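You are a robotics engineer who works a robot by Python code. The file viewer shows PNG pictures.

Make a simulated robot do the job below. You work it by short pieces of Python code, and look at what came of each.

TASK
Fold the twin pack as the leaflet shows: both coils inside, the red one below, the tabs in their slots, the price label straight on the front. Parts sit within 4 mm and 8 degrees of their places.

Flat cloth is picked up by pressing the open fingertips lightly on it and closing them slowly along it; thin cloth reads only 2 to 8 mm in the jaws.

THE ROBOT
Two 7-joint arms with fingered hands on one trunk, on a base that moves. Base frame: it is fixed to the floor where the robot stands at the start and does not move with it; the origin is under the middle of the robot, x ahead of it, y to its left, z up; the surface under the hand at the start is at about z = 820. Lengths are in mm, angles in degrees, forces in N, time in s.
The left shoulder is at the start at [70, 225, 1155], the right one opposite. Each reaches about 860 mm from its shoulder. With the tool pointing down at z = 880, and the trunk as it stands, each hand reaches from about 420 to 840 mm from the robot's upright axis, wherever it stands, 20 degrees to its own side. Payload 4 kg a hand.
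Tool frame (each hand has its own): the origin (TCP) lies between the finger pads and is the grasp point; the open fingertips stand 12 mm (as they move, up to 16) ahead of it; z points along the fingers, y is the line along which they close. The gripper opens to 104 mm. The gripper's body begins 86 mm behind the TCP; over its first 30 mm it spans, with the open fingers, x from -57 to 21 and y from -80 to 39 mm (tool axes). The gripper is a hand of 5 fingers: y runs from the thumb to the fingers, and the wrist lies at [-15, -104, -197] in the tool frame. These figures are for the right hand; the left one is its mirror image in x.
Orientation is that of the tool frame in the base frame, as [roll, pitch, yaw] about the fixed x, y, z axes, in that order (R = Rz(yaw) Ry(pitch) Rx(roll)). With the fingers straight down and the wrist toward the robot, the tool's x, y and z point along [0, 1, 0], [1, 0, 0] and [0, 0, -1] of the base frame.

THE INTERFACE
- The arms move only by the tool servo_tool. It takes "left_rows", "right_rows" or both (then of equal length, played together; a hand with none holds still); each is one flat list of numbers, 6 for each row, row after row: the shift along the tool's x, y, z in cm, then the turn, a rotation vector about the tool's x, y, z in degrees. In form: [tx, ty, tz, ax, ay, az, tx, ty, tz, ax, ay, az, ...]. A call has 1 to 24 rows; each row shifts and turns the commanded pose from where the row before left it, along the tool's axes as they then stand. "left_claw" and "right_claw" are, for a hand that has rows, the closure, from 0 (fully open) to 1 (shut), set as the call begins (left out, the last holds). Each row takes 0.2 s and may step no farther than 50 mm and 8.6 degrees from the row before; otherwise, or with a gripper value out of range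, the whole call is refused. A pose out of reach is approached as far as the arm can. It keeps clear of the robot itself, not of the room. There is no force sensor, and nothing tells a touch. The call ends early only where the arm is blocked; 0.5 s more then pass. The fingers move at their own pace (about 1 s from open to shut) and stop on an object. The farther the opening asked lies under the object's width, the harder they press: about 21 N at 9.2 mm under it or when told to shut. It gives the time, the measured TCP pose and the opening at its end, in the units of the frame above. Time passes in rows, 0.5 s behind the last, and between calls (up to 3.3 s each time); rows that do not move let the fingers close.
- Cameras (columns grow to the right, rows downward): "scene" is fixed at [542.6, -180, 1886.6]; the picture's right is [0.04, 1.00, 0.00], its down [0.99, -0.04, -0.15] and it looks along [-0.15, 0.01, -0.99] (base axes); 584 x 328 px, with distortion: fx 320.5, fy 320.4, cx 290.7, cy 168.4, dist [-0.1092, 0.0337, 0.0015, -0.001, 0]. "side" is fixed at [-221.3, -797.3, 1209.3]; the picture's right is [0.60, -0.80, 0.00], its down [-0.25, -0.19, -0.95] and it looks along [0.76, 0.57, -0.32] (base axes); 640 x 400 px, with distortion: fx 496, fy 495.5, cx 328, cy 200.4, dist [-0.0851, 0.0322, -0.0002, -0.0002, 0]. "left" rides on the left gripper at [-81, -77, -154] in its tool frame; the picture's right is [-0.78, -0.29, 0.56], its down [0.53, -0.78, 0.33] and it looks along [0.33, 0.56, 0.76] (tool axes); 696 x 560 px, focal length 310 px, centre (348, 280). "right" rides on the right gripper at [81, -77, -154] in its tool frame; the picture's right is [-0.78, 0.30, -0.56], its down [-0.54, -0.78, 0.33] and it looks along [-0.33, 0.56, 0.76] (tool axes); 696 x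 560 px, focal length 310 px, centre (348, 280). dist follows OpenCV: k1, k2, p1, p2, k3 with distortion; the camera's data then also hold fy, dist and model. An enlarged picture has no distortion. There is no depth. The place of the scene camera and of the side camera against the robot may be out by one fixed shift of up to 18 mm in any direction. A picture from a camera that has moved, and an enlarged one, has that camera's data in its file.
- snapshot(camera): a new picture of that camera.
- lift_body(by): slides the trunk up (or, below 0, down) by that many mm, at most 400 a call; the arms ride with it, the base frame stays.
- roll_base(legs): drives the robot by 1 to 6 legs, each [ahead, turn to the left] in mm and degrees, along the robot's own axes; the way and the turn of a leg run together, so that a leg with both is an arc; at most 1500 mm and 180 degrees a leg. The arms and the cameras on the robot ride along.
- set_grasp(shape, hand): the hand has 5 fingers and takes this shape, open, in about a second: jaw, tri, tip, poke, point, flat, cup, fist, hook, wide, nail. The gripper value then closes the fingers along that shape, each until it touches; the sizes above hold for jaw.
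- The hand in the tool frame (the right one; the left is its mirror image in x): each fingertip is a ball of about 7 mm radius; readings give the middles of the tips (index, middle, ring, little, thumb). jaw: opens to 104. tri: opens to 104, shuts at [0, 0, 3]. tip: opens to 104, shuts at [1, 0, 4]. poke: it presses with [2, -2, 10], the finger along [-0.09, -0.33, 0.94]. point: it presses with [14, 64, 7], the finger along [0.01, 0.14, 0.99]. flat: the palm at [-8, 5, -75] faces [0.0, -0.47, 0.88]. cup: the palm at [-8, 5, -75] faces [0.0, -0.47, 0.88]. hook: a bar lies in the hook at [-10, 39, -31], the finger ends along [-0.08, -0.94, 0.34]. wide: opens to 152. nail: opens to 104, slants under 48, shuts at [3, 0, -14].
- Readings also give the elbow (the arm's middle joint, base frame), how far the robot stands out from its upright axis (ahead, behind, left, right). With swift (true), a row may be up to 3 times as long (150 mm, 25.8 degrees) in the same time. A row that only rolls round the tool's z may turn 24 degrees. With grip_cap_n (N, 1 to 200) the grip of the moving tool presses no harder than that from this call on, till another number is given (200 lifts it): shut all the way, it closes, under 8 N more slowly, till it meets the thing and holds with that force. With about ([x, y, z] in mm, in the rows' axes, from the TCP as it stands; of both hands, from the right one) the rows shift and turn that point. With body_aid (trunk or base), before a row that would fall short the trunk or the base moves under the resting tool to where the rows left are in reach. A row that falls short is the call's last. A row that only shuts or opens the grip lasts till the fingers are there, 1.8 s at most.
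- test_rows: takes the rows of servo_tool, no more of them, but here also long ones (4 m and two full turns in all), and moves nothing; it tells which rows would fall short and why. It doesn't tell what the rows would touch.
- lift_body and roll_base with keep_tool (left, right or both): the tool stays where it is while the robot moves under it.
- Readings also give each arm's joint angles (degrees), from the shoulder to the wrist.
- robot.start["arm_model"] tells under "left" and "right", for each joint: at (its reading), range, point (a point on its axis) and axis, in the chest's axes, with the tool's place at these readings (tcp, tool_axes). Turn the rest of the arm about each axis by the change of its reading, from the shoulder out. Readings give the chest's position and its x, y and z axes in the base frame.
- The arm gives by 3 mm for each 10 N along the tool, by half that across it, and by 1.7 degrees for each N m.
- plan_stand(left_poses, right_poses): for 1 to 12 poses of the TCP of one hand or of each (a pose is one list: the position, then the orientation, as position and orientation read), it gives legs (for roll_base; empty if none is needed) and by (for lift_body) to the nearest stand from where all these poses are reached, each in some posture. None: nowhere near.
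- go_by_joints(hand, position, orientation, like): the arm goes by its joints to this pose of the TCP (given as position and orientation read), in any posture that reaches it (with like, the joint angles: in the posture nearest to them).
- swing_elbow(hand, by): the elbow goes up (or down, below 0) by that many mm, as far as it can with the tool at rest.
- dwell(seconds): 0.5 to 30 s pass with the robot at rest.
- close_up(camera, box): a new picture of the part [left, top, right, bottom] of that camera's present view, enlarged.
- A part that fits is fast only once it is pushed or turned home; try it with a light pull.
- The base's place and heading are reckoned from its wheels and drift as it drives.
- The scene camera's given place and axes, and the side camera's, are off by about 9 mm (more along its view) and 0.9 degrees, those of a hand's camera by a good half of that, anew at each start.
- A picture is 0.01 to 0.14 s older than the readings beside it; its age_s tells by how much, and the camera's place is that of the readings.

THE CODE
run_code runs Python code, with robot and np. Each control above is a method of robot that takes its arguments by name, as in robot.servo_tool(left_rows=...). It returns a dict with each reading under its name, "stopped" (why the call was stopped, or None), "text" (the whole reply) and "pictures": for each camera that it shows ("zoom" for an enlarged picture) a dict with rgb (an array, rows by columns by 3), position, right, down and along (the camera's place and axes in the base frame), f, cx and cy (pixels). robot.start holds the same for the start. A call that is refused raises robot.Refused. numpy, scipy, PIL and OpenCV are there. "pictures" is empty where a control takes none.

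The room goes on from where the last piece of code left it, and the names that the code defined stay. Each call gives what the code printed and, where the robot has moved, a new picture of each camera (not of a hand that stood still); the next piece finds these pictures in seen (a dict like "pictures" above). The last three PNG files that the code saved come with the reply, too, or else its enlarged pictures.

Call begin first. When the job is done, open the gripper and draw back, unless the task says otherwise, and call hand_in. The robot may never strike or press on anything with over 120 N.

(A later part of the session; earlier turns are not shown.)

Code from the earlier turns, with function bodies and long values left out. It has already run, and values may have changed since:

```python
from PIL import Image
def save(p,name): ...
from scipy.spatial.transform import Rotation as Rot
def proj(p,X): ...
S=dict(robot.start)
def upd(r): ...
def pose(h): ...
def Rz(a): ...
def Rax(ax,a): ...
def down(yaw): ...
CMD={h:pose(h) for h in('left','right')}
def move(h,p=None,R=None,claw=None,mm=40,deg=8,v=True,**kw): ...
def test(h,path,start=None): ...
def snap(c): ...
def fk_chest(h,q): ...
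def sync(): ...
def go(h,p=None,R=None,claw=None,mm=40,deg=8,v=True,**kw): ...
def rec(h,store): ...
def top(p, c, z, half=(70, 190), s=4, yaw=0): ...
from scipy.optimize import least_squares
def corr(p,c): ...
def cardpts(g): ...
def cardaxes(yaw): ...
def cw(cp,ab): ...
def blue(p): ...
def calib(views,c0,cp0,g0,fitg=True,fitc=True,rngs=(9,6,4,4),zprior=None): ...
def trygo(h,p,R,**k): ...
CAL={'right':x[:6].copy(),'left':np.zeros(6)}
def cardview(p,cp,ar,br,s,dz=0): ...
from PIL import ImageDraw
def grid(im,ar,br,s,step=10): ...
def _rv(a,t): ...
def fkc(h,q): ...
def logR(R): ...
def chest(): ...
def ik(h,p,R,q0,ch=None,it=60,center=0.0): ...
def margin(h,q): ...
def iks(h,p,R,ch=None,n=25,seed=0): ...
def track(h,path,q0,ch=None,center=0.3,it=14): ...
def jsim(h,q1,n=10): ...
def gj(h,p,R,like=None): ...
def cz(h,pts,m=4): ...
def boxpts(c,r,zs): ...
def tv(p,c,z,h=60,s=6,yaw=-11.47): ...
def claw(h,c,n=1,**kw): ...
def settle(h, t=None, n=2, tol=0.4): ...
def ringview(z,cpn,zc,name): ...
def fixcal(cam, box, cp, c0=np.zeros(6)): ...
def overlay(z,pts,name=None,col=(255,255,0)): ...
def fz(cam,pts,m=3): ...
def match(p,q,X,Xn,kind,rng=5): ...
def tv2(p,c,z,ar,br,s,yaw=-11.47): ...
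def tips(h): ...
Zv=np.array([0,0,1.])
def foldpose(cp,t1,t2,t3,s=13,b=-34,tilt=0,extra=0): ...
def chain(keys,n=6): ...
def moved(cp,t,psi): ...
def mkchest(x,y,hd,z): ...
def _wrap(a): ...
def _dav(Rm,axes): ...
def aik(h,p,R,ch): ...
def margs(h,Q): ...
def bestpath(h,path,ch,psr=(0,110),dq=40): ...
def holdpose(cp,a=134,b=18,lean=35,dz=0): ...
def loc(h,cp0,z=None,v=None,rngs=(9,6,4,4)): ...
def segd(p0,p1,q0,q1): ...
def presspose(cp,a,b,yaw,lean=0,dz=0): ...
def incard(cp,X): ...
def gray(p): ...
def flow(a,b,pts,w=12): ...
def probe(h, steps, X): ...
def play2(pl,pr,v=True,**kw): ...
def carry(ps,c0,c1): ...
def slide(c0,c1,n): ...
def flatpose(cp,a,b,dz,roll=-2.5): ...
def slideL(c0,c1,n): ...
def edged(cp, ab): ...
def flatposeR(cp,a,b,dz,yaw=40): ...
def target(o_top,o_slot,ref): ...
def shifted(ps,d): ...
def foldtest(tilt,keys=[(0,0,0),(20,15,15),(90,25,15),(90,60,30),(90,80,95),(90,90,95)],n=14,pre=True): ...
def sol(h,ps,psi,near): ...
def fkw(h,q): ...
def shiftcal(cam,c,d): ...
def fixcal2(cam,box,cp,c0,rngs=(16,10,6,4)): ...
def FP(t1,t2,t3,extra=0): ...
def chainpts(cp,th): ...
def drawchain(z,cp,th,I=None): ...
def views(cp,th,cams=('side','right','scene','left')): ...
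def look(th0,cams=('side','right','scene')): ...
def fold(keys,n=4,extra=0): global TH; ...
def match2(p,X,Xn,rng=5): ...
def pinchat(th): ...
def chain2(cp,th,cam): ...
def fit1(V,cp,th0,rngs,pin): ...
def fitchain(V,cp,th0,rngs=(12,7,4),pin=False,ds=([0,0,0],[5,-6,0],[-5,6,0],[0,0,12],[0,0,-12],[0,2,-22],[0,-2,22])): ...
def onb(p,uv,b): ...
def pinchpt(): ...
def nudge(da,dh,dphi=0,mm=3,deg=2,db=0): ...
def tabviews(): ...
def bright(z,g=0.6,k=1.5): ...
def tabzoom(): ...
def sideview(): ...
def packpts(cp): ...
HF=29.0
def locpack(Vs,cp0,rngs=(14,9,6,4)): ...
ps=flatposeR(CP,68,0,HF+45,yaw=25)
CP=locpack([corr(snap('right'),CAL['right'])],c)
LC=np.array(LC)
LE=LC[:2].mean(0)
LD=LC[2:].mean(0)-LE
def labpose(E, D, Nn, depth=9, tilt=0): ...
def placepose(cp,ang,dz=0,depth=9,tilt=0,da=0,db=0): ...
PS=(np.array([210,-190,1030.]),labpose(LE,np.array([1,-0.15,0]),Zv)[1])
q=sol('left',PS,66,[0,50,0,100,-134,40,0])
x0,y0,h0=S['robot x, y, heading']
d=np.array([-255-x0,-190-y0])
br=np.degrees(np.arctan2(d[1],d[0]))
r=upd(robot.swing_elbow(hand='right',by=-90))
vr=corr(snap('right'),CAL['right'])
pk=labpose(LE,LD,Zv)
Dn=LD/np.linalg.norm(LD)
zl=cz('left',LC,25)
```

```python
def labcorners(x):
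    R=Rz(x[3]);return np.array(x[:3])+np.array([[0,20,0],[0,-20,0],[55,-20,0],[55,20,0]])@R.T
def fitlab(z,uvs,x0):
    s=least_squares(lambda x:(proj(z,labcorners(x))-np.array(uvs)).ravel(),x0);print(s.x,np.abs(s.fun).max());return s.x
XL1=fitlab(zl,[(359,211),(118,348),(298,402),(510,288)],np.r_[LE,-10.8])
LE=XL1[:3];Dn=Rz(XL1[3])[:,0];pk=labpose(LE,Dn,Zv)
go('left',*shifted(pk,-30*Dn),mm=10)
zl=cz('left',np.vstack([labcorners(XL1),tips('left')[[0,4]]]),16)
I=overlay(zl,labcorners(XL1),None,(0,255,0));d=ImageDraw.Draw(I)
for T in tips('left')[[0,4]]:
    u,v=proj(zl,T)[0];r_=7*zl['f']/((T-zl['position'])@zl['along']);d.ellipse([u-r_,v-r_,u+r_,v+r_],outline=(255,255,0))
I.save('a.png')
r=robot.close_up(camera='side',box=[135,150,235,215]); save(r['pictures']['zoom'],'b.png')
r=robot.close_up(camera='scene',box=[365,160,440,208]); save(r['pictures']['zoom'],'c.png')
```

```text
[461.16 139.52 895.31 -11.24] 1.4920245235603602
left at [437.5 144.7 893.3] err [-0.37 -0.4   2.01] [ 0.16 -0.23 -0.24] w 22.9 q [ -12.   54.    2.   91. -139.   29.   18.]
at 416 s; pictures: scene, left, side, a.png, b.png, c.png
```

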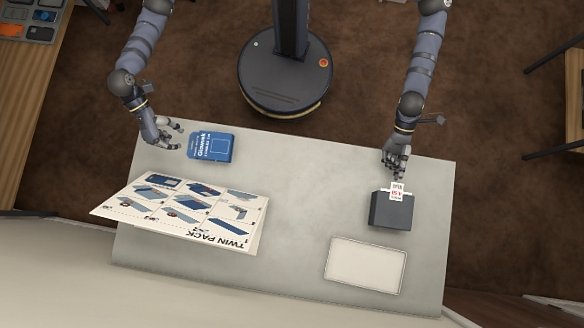

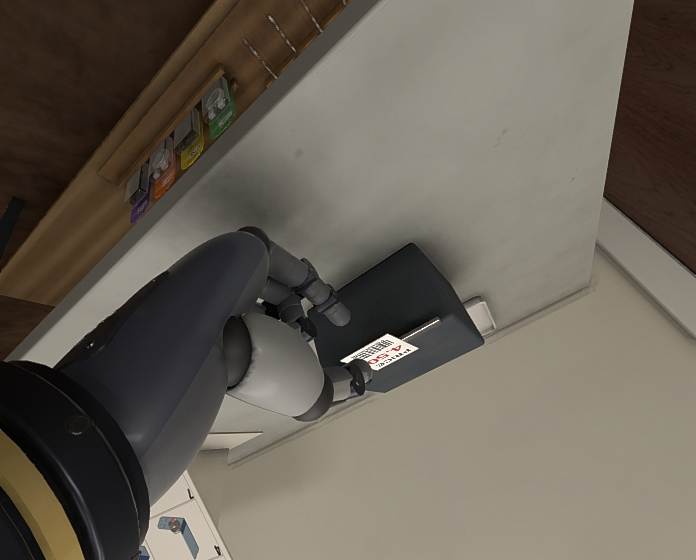

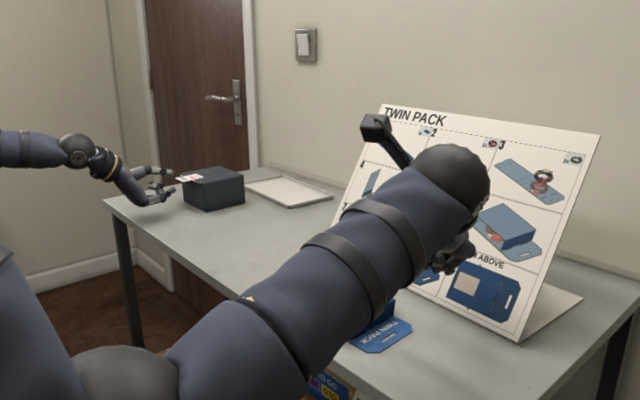

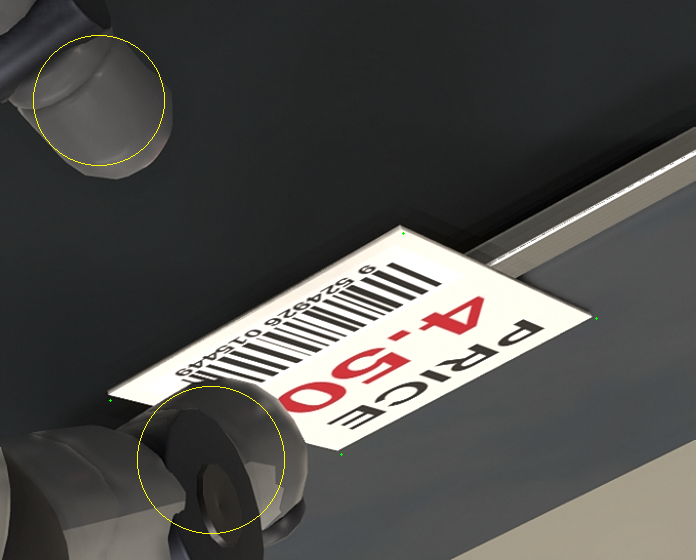

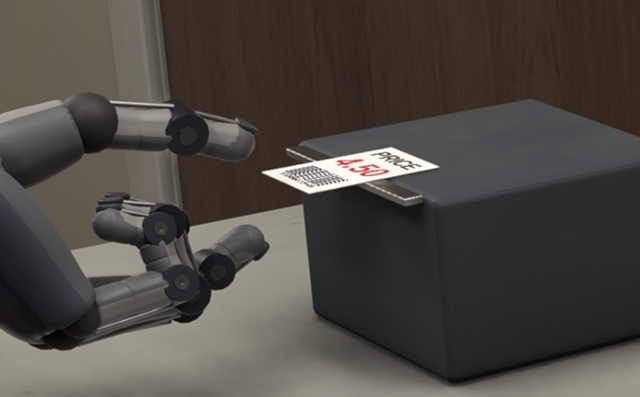

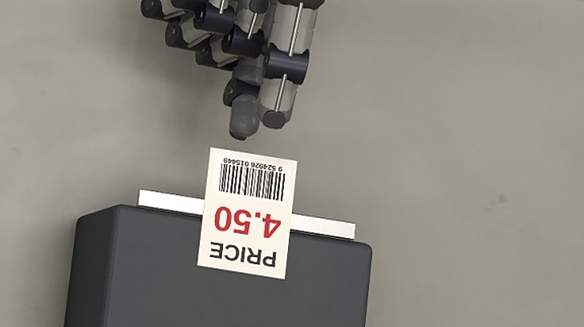

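```python
import inspect
print(pose('left')); print(pose('right')); print(tips('left'))
print(LE,Dn,pk)
```

```text
(array([437.5, 144.7, 893.3]), array([[-0.19, -0.  ,  0.98],
       [-0.98, -0.  , -0.19],
       [ 0.  , -1.  , -0.  ]]))
(array([ 295.1, -527.8,  932.1]), array([[ 0.11,  0.99,  0.09],
       [ 0.81, -0.14,  0.57],
       [ 0.57,  0.01, -0.82]]))
[[441.83 144.3  873.28]
 [389.9  145.51 898.09]
 [377.19 129.86 900.79]
 [368.96 121.07 901.35]
 [440.23 144.75 914.49]]
[461.16 139.52 895.31] [ 0.98 -0.2  -0.  ] (array([466.56, 138.45, 895.31]), array([[-0.2 ,  0.  ,  0.98],
       [-0.98,  0.  , -0.2 ],
       [ 0.  , -1.  ,  0.  ]]))
at 416 s; pictures: none, as the robot has not moved
```

```python
r=upd(robot.swing_elbow(hand='right',by=100));print(r['text'][:600])
z=cz('left',labcorners(XL1),25)
I=overlay(z,np.vstack([labcorners(XL1),tips('left')[[0,4]]]),'a.png')
Image.fromarray(snap('side')['rgb']).save('b.png')
Image.fromarray(snap('scene')['rgb']).resize((1168,656)).save('c.png')
```

```text
t: 417.8
left_position: [437.6, 144.6, 893.0]
left_orientation: [-90.2, -0.3, -101.1]
left_gripper_width: 22.9
left_shape: tip
left_fingertips: [[-0.5, 20.0, 4.4], [8.3, -4.6, -46.9], [26.1, -7.2, -56.4], [36.3, -7.7, -62.8], [-0.5, -21.2, 2.6]]
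left_joint angles: [-12.1, 54.5, 2.3, 91.4, -139.4, 28.7, 17.5]
left_elbow: [-50.9, 252.9, 1060.2]
right_position: [295.2, -527.9, 931.9]
right_orientation: [179.5, -35.0, 82.0]
right_gripper_width: 28.2
right_shape: tip
right_fingertips: [[-0.1, 23.5, 4.0], [-9.5, -4.6, -46.8], [-24.6, -7.4, -54.8], [-36.1, -8.6, -61.7], [-0.2, -24.0, 2.6]]
right_join
at 418 s; pictures: scene, side, a.png, b.png, c.png
```

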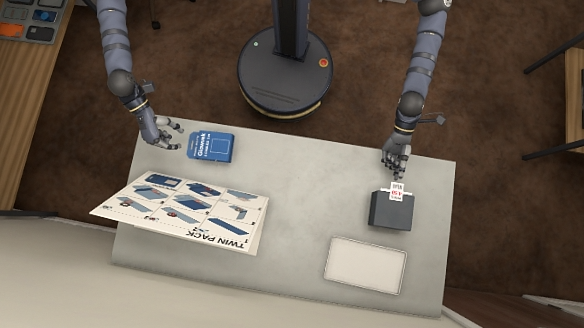

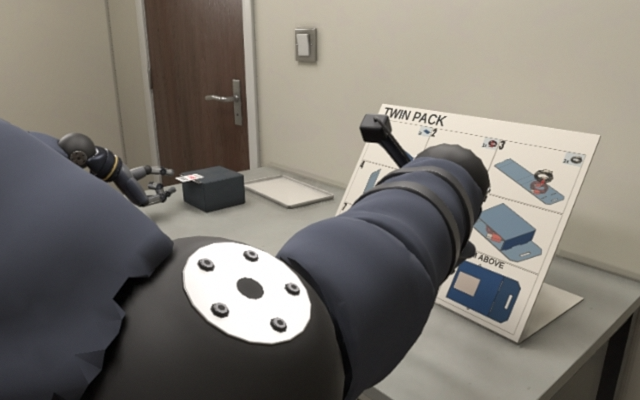

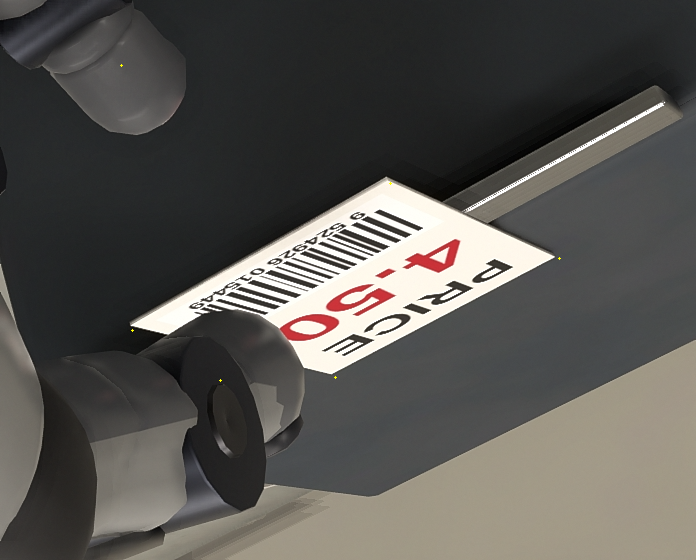

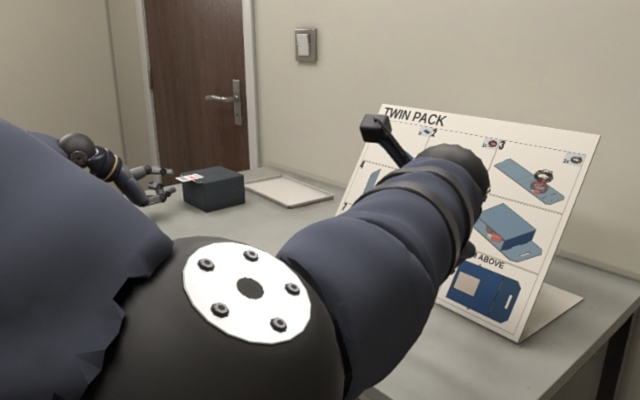

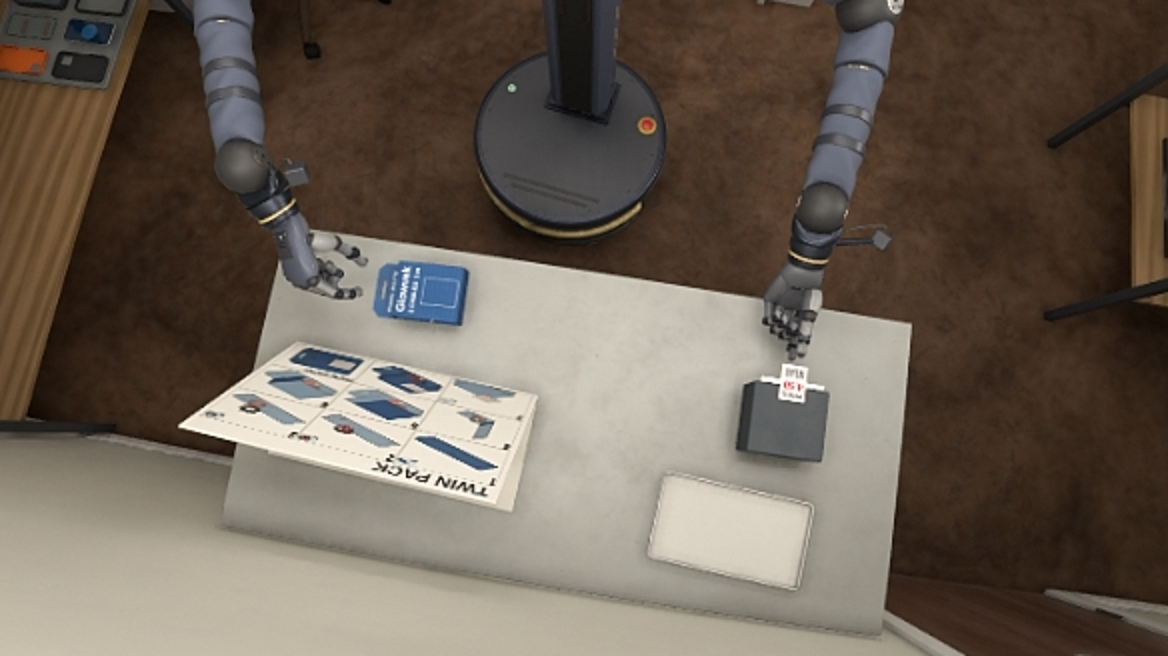

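```python
pk8=labpose(LE,Dn,Zv,depth=7.5)
go('left',*shifted(pk8,-8*Dn),mm=10)
z0=cz('left',labcorners(XL1),25)
go('left',*shifted(pk8,[0,0,0.5]),mm=4)
print(tips('left')[[0,4]], (tips('left')[[0,4]]-LE)@Dn)
z=cz('left',labcorners(XL1),25)
I=overlay(z,np.vstack([labcorners(XL1),tips('left')[[0,4]]]),'a.png')
zs=fz('side',np.vstack([labcorners(XL1),tips('left')[[0,4]]]),10);Image.fromarray(zs['rgb']).save('b.png')
zc=fz('scene',np.vstack([labcorners(XL1),tips('left')[[0,4]]]),10);Image.fromarray(zc['rgb']).save('c.png')
```

```text
left at [459.  140.2 894.1] err [-1.76  0.1   1.21] [ 0.18 -0.14 -0.24] w 22.9 q [  -6.   54.   -2.   88. -138.   29.   16.]
left at [466.1 140.  895.9] err [-1.01 -1.26 -0.09] [ 0.18 -0.14 -0.24] w 22.9 q [  -4.   54.   -3.   86. -137.   30.   15.]
[[470.47 139.59 875.89]
 [468.8  140.06 917.09]] [9.11 7.38]
at 420 s; pictures: scene, left, side, a.png, b.png, c.png
```

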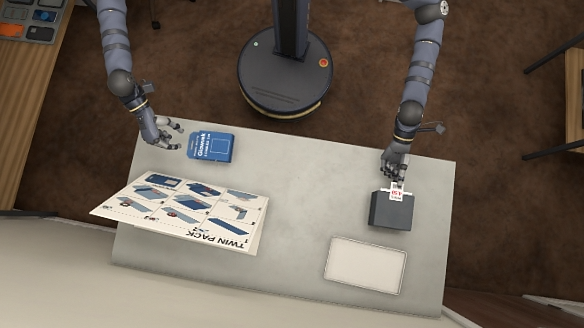

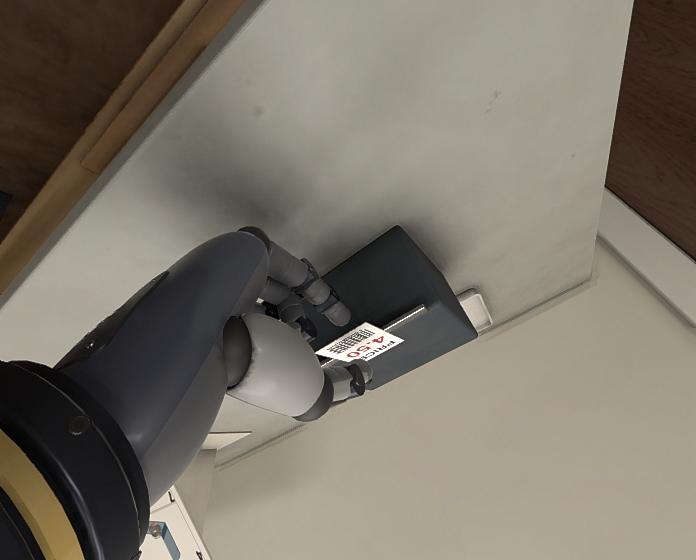

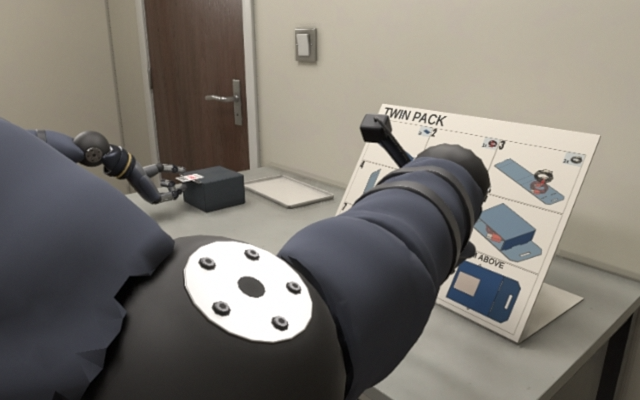

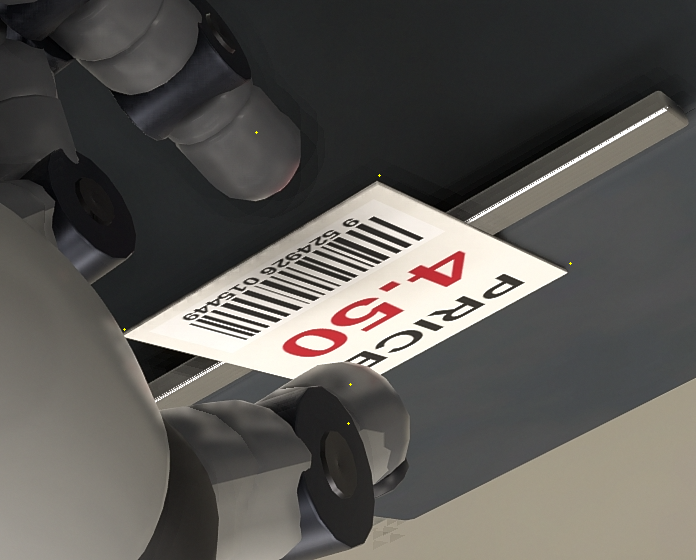

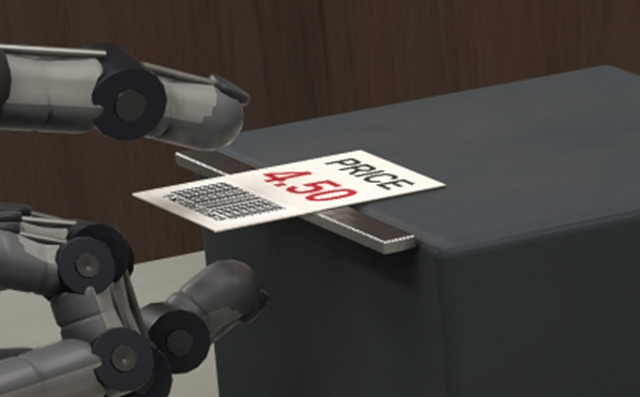

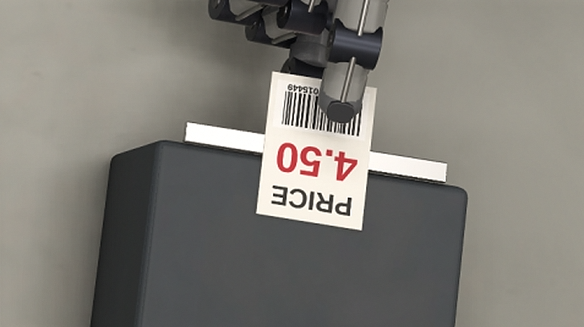

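```python
r=claw('left',0.9,1,grip_cap_n=7);print(r['left_gripper_width'],r['left_fingertips'])
zs=fz('side',np.vstack([labcorners(XL1),tips('left')[[0,4]]]),10);Image.fromarray(zs['rgb']).save('b.png')
z=cz('left',labcorners(XL1),25)
I=overlay(z,np.vstack([labcorners(XL1),tips('left')[[0,4]]]),'a.png')
```

```text
9.1 [[-0.8, 11.5, 4.5], [8.3, -4.6, -46.9], [24.7, -7.1, -55.2], [36.3, -7.7, -62.8], [0.1, -13.3, 2.6]]
at 421 s; pictures: scene, left, side, b.png, a.png
```

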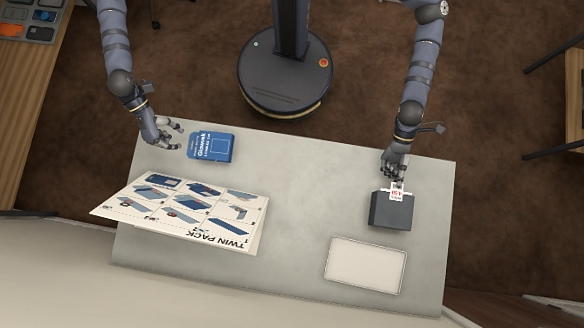

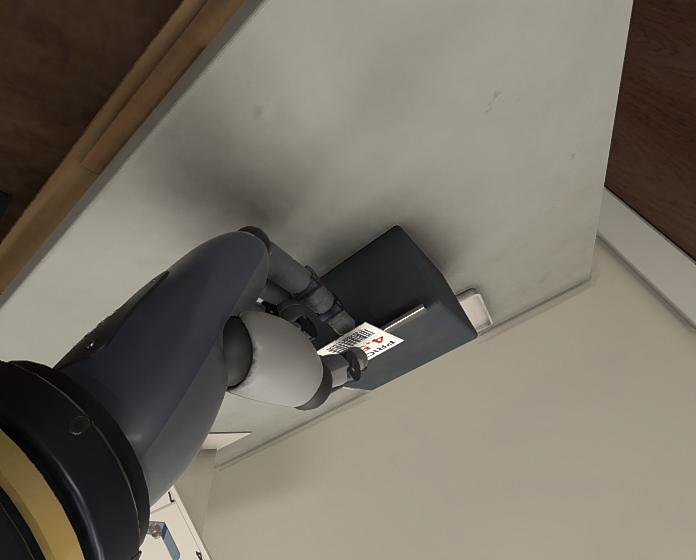

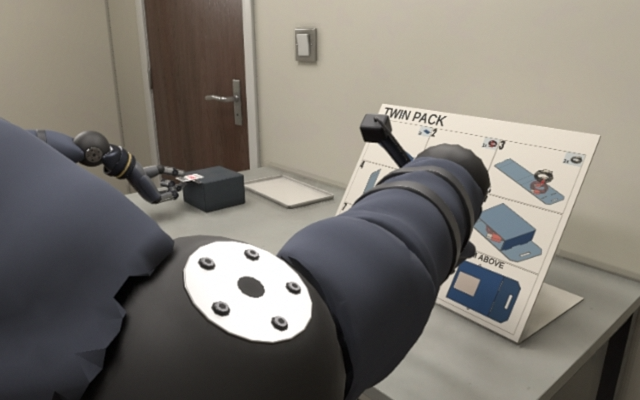

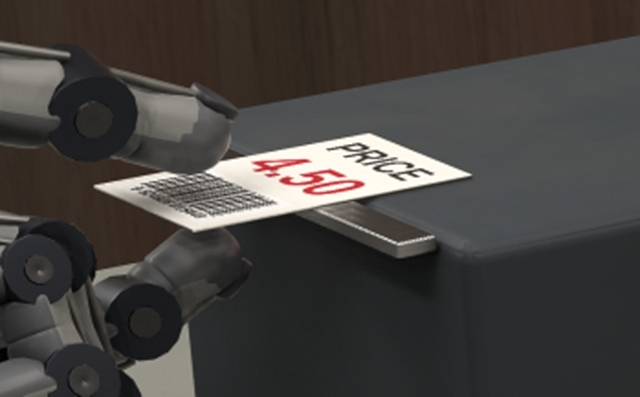

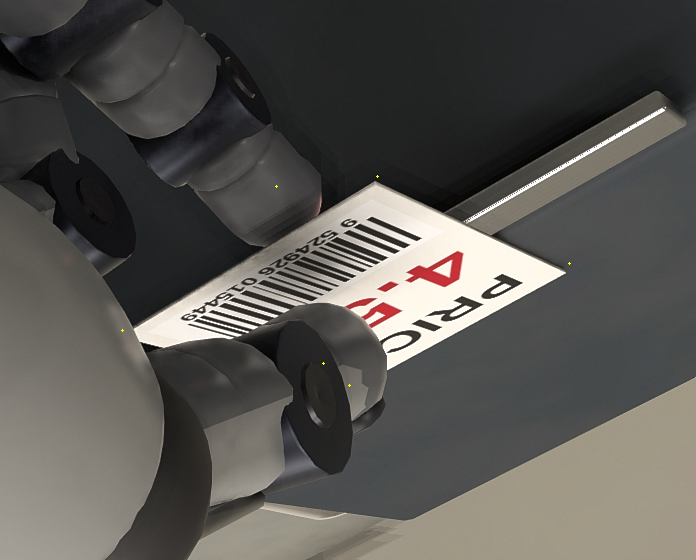

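```python
r=claw('left',1.0,1,grip_cap_n=7);print(r['left_gripper_width'],r['left_fingertips'])
r=upd(robot.dwell(seconds=0.7));print(r['left_gripper_width'],r['left_fingertips'])
zs=fz('side',np.vstack([labcorners(XL1),tips('left')[[0,4]]]),10);Image.fromarray(zs['rgb']).save('b.png')
z=cz('left',labcorners(XL1),25)
I=overlay(z,np.vstack([labcorners(XL1),tips('left')[[0,4]]]),'a.png')
zc=fz('scene',np.vstack([labcorners(XL1),tips('left')[[0,4]]]),10);Image.fromarray(zc['rgb']).save('c.png')
zL0=z
```

```text
0.0 [[-1.5, 2.4, 3.9], [8.5, -4.9, -49.8], [25.5, -7.4, -58.0], [36.0, -8.0, -63.4], [0.2, -7.7, 2.7]]
0.0 [[-1.8, 5.7, 4.5], [8.4, -3.3, -55.1], [24.8, -7.4, -62.6], [35.5, -7.5, -67.8], [0.3, -5.4, 1.3]]
at 423 s; pictures: scene, left, side, b.png, a.png, c.png
```

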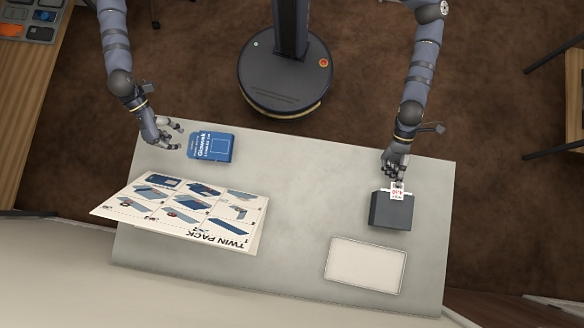

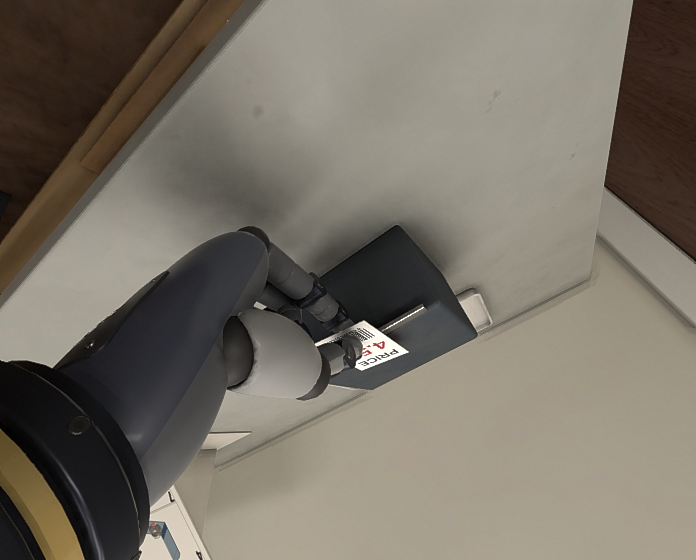

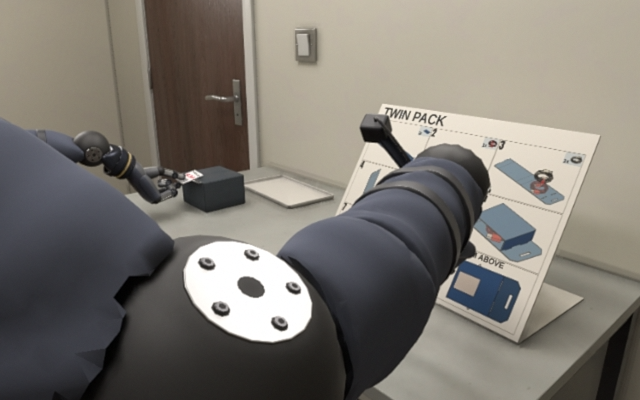

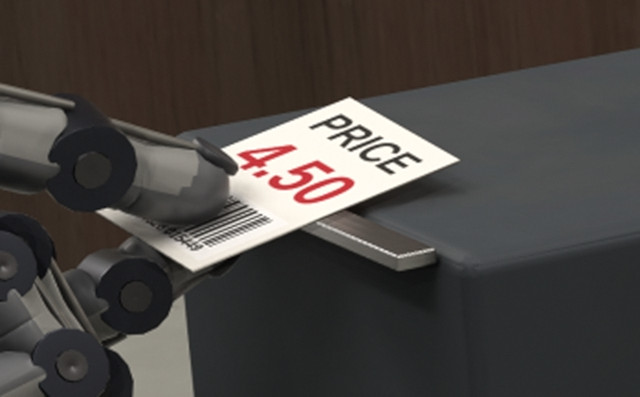

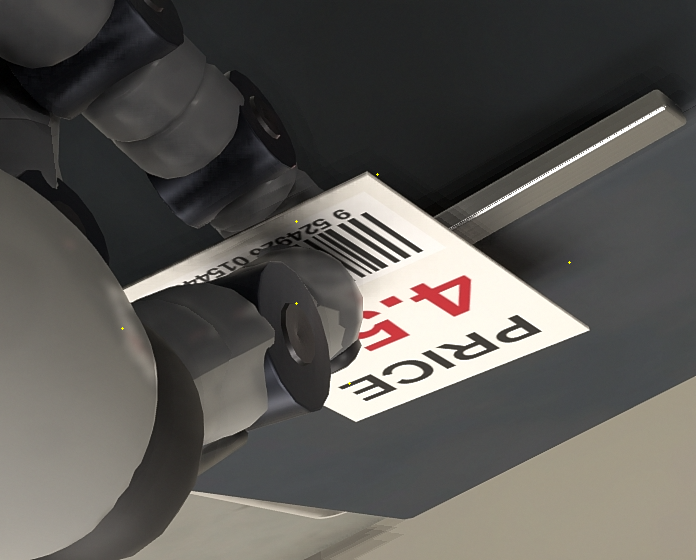

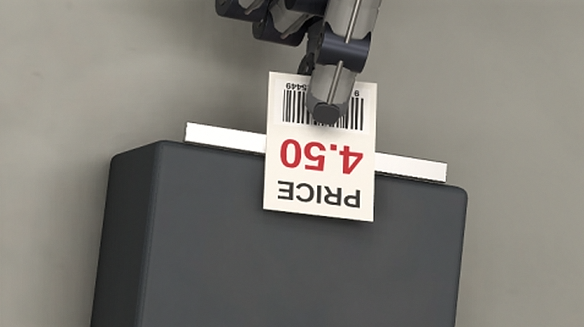

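```python
go('left',CMD['left'][0]+np.array([0,0,15])-4*Dn,mm=5)
go('left',CMD['left'][0]+np.array([0,0,30])-20*Dn,mm=10)
r=upd(robot.dwell(seconds=1.0));print(r['left_gripper_width'],r['left_fingertips'])
p,R=pose('left')
box=p+np.array([[x,y,z] for x in(-25,25) for y in(-20,10) for z in(-10,55)])@R.T
zs=fz('side',box,4);Image.fromarray(zs['rgb']).save('b.png')
z=cz('left',box,4);Image.fromarray(z['rgb']).save('a.png')
zc=fz('scene',box,4);Image.fromarray(zc['rgb']).save('c.png')
```

```text
left at [462.8 140.3 910.9] err [-1.64 -0.78 -0.09] [ 0.16 -0.23 -0.24] w 0.0 q [  -6.   55.   -1.   89. -137.   31.   16.]
left at [442.1 144.3 940.4] err [-0.55 -0.88  0.41] [ 0.26 -0.25 -0.04] w 0.0 q [ -14.   59.    6.   97. -137.   34.   21.]
0.0 [[-2.0, 5.1, 3.7], [8.7, -2.1, -59.5], [24.9, -5.3, -65.5], [36.5, -6.1, -70.5], [0.2, -6.2, 3.0]]
at 426 s; pictures: scene, left, side, b.png, a.png, c.png
```

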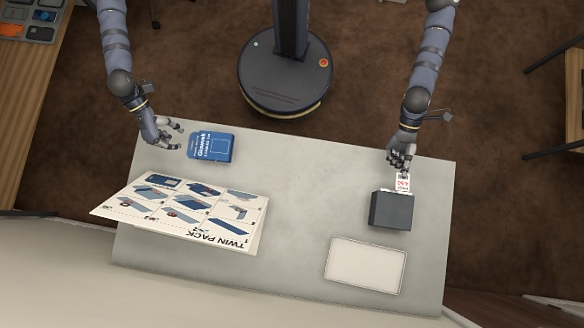

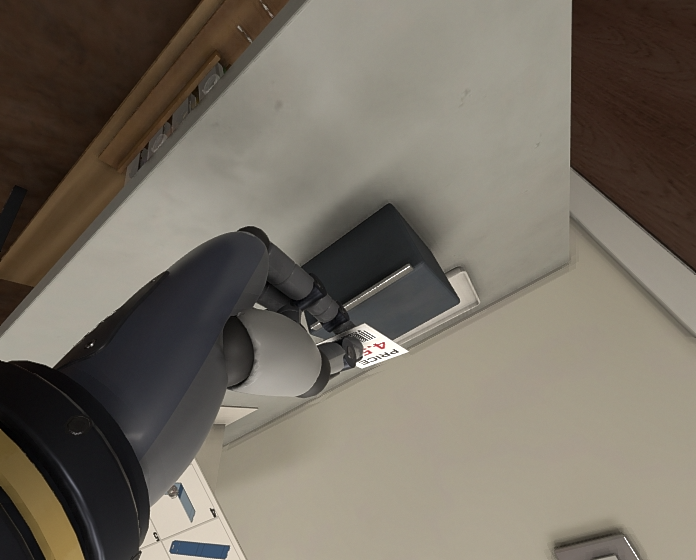

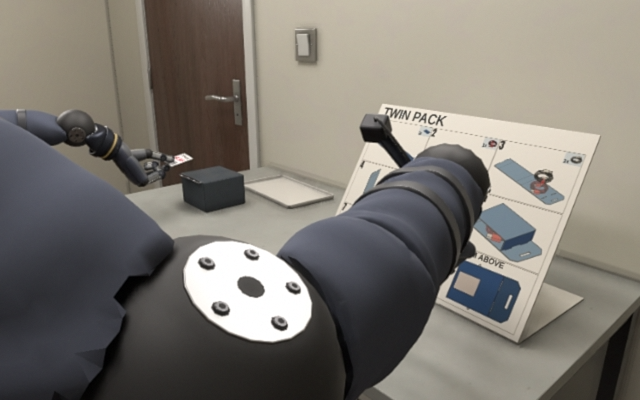

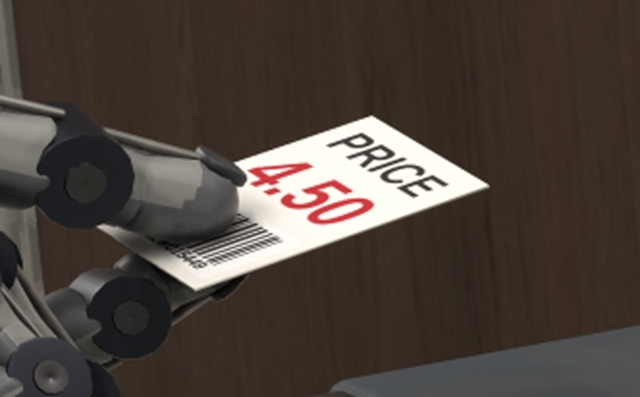

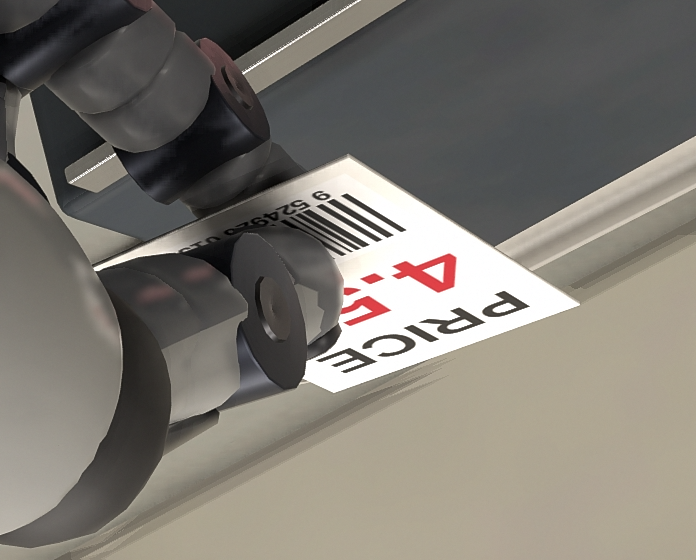

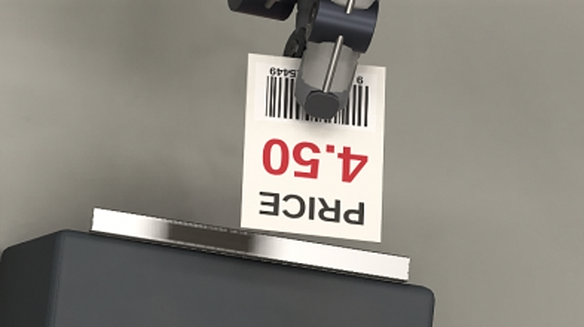

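```python
LC=np.array([[0,20,0],[0,-20,0],[55,-20,0],[55,20,0.]])
def labworld(x,tool):
    # x: label origin in tool, rotvec (deg) of label relative to nominal (x=tool z, z=-tool y)
    R0=np.stack([[0,0,1],np.cross([0,-1,0],[0,0,1]),[0,-1,0]],1).astype(float)
    Rl=R0@Rot.from_rotvec(np.radians(x[3:6])).as_matrix()
    return tool[0]+tool[1]@np.array(x[:3]),tool[1]@Rl
def labpts(x,tool,P=LC):
    o,R=labworld(x,tool);return o+P@R.T
tool=z['tool']
def f(x):
    X=labpts(x,tool)
    r1=(proj(z,X[[0,3,2]])-[[348,155],[581,304],[333,393]]).ravel()
    uv=proj(z,X[[0,1]]);d=uv[1]-uv[0];d/=np.linalg.norm(d);q=np.array([95,265])-uv[0];r1b=[d[0]*q[1]-d[1]*q[0]]
    r2=(proj(zs,X[[1,2,3]])-[[196,291],[489,185],[371,116]]+x[6:8]).ravel()
    r3=(proj(zc,X[[1,0,3,2]])-[[249,54],[385,67],[381,242],[241,227]]+x[8:10]).ravel()
    return np.r_[r1,r1b,r2*.7,r3]
s=least_squares(f,[0,0,-5,0,-15,5,0,0,0,0]);print(s.x,s.fun)
XH=s.x[:6].copy()
print(labpts(XH,(np.zeros(3),np.eye(3))))
zr=corr(snap('right'),CAL['right'])
A,B=cardaxes(CP[3])
g=np.array(CP,float);g[:3]+=4.5*A-1.5*B
CP2=locpack([zr],g)
X=np.array([cw(CP2,ab) for ab in [(-5,-50),(-5,50),(155,-50),(155,50)]]);X=np.vstack([X,X+[0,0,HF]])
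zz=cz('right',X,4)
grid(cardview(zz,CP2,(-10,165),(-60,60),6,dz=HF),(-10,165),(-60,60),6).save('a.png')
Image.fromarray(zz['rgb']).save('b.png')
```

```text
[  1.01   2.29  -6.87   8.73  -9.36   1.04 -24.03 -10.66  30.26  -7.68] [-0.67  0.01  0.08 -0.52  0.61  0.05  0.39 -1.08  1.82  0.73 -0.95  0.35 -0.87 -0.2  -1.49  2.1  -0.96 -0.59  1.26 -1.31  1.19]
[[-18.75  -0.7   -7.48]
 [ 20.78   5.28  -6.26]
 [ 20.47  -3.71  48.  ]
 [-19.06  -9.69  46.78]]
pack [ 313.65 -381.23  821.02   -8.58] [43] med 0.09
at 426 s; pictures: a.png, b.png
```

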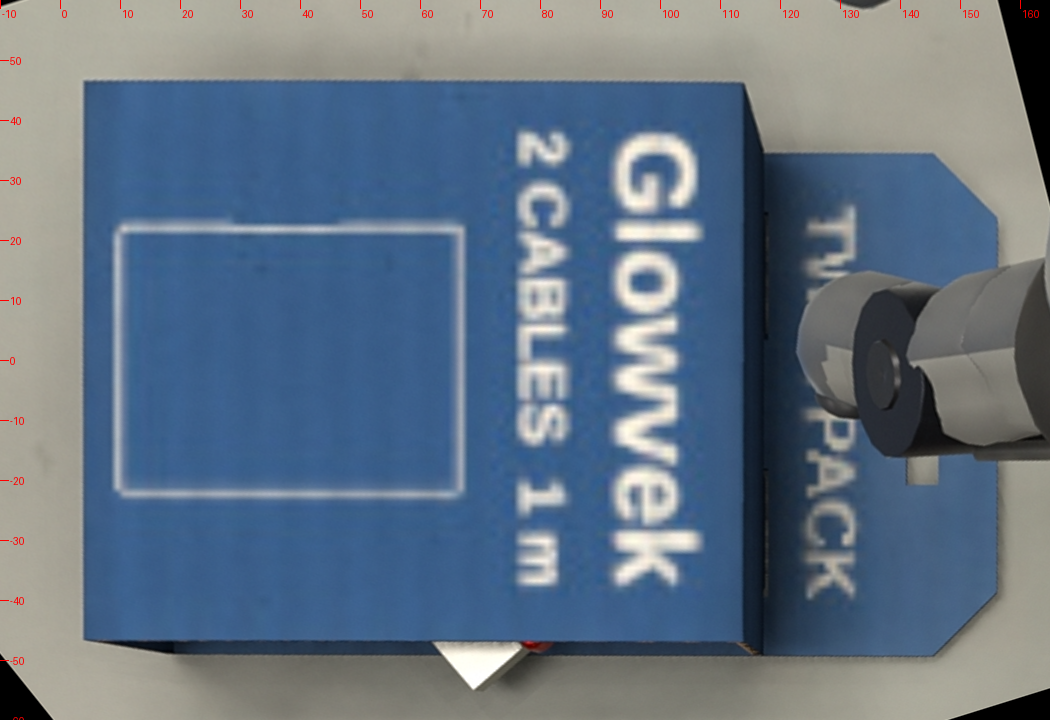

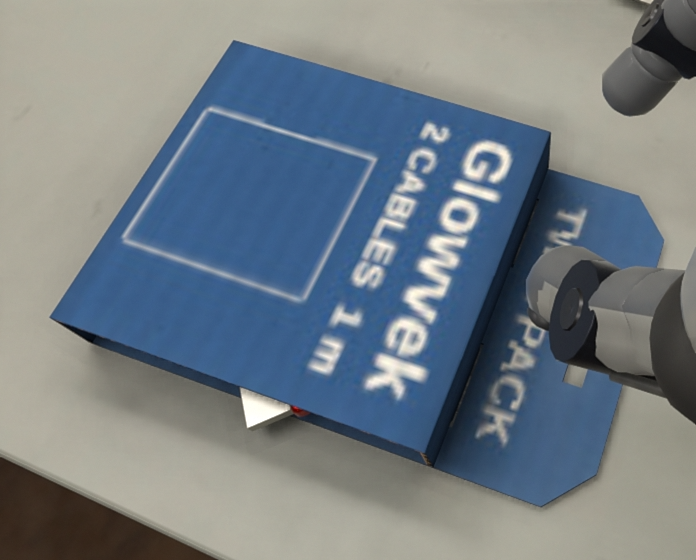

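```python
a=robot.close_up(camera='scene',box=[85,165,205,232])['pictures']['zoom']['rgb']
Image.fromarray(a).rotate(180).resize((1168,656),Image.LANCZOS).save('a.png')
a=robot.close_up(camera='scene',box=[165,180,275,260])['pictures']['zoom']['rgb']
Image.fromarray(a).rotate(180).resize((1168,656),Image.LANCZOS).save('b.png')
a=robot.close_up(camera='side',box=[440,130,600,340])['pictures']['zoom']['rgb']
Image.fromarray(a).resize((1280,800),Image.LANCZOS).save('c.png')
import glob;print(glob.glob('*.png'))
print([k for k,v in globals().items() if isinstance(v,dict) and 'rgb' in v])
```

```text
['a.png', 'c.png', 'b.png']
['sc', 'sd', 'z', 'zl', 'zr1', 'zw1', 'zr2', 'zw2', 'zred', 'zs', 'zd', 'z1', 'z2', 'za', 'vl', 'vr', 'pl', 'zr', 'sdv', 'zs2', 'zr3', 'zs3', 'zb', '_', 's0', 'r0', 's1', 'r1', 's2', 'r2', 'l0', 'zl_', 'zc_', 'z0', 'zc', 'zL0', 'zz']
at 426 s; pictures: a.png, b.png, c.png
```

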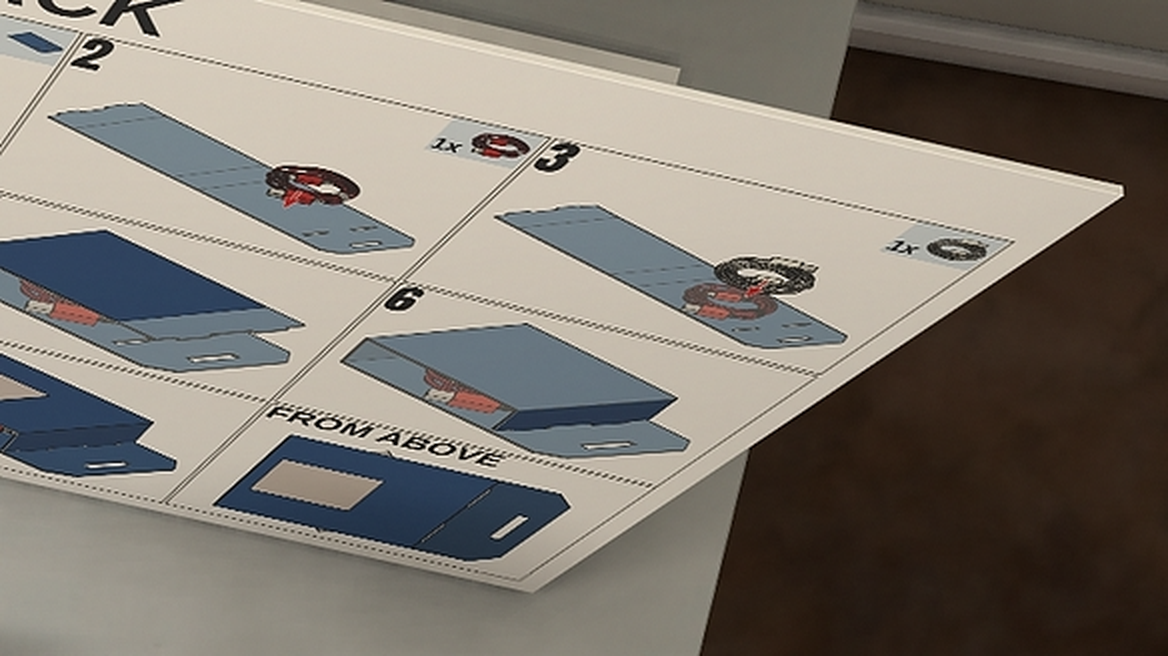

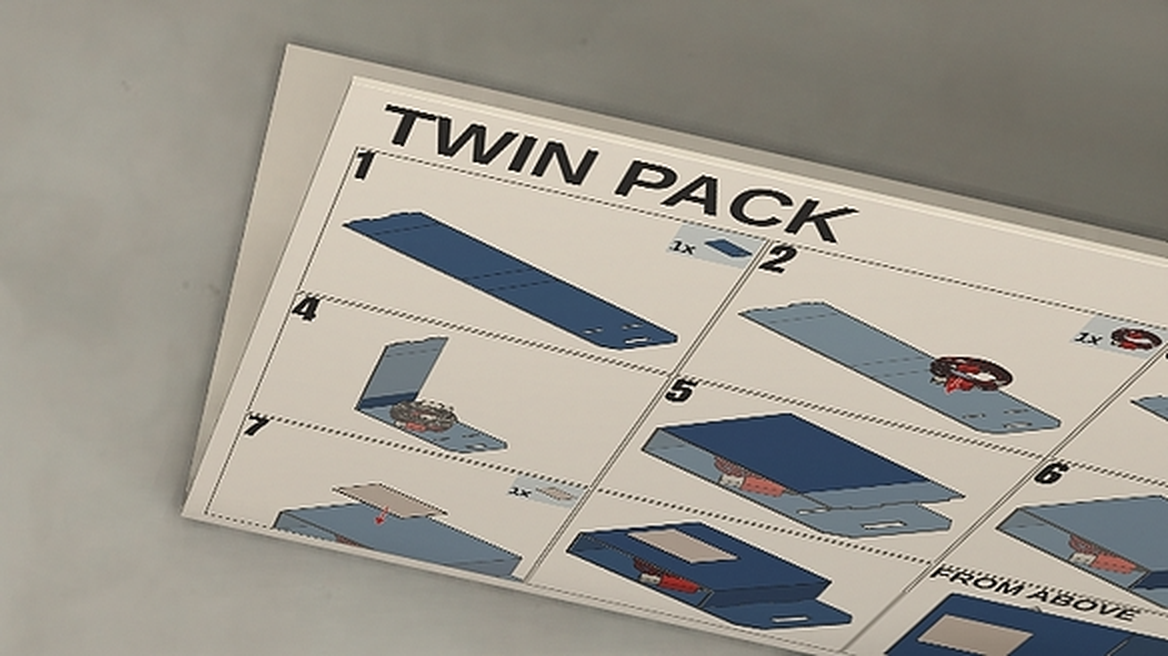

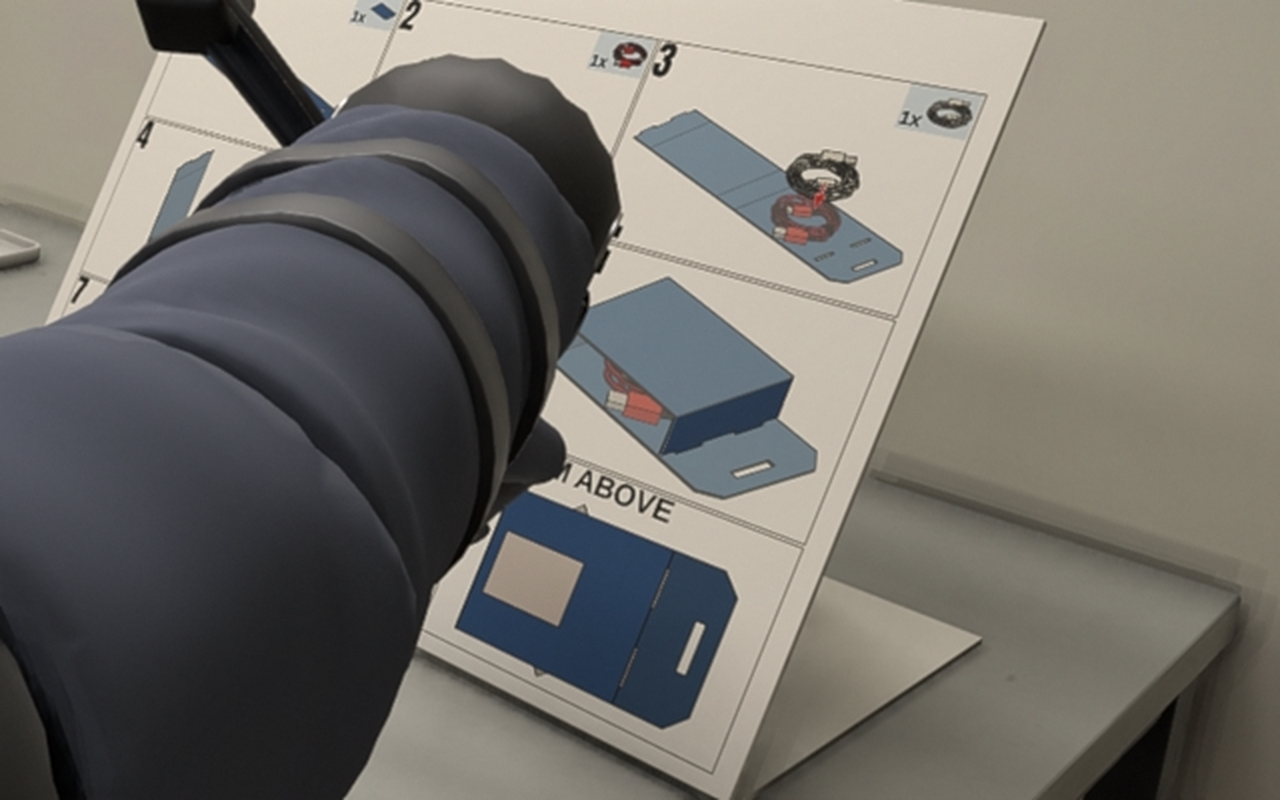

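```python
def fitfront(z,uv,cp0,idx=(0,1,2,3)):
    ab=np.array([(-.75,46.8),(110.75,46.8),(-.75,-46.8),(110.75,-46.8)])[list(idx)]
    def f(x):
        cp=np.r_[x[:2],cp0[2],x[2]]
        X=np.array([cw(cp,q) for q in ab])+[0,0,HF+x[3]]
        return (proj(z,X)-np.array(uv)).ravel()
    s=least_squares(f,np.r_[np.array(cp0)[[0,1,3]],0]);print(s.x,s.fun.round(1));return np.r_[s.x[:2],cp0[2]+s.x[3],s.x[2]]
CP3=fitfront(zz,[(234,41),(551,133),(50,317),(423,452)],CP2)
def placepose2(cp,ang,dz=0,da=0,db=0,dyaw=0,roll=0,xh=None):
    xh=XH if xh is None else xh
    A,B=cardaxes(cp[3]);F=np.array(cp[:3])+(61.8+da)*A+db*B+(HF+dz)*Zv
    A,B=cardaxes(cp[3]+dyaw)
    D=np.cos(np.radians(ang))*A-np.sin(np.radians(ang))*Zv;Nn=np.sin(np.radians(ang))*A+np.cos(np.radians(ang))*Zv
    Rl=np.stack([D,np.cross(Nn,D),Nn],1)@Rax([1,0,0],roll);o=F-55*D
    o0,R0=labworld(xh,(np.zeros(3),np.eye(3)))
    R=Rl@R0.T;return o-R@o0,R
for ang in (22,24):
    ps=placepose2(CP3,ang);print(ps[0],Rot.from_matrix(ps[1]).as_euler('xyz',degrees=True))
    print(incard(CP3,labpts(XH,ps)))
    print(incard(CP3,ps[0]+np.array(S['left_fingertips'])@ps[1].T))
ps=placepose2(CP3,24,dz=60,da=-20)
print(test('left',[ps,placepose2(CP3,24)]))
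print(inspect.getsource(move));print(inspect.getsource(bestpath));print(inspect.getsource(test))
```

```text
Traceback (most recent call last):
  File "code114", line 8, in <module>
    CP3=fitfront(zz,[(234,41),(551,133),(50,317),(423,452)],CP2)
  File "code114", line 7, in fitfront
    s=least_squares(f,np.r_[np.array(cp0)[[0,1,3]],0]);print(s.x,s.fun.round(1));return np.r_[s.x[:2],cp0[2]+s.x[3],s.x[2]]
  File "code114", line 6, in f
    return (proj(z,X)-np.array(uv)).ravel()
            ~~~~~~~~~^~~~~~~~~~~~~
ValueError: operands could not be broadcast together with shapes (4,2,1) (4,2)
at 426 s; pictures: none, as the robot has not moved
```

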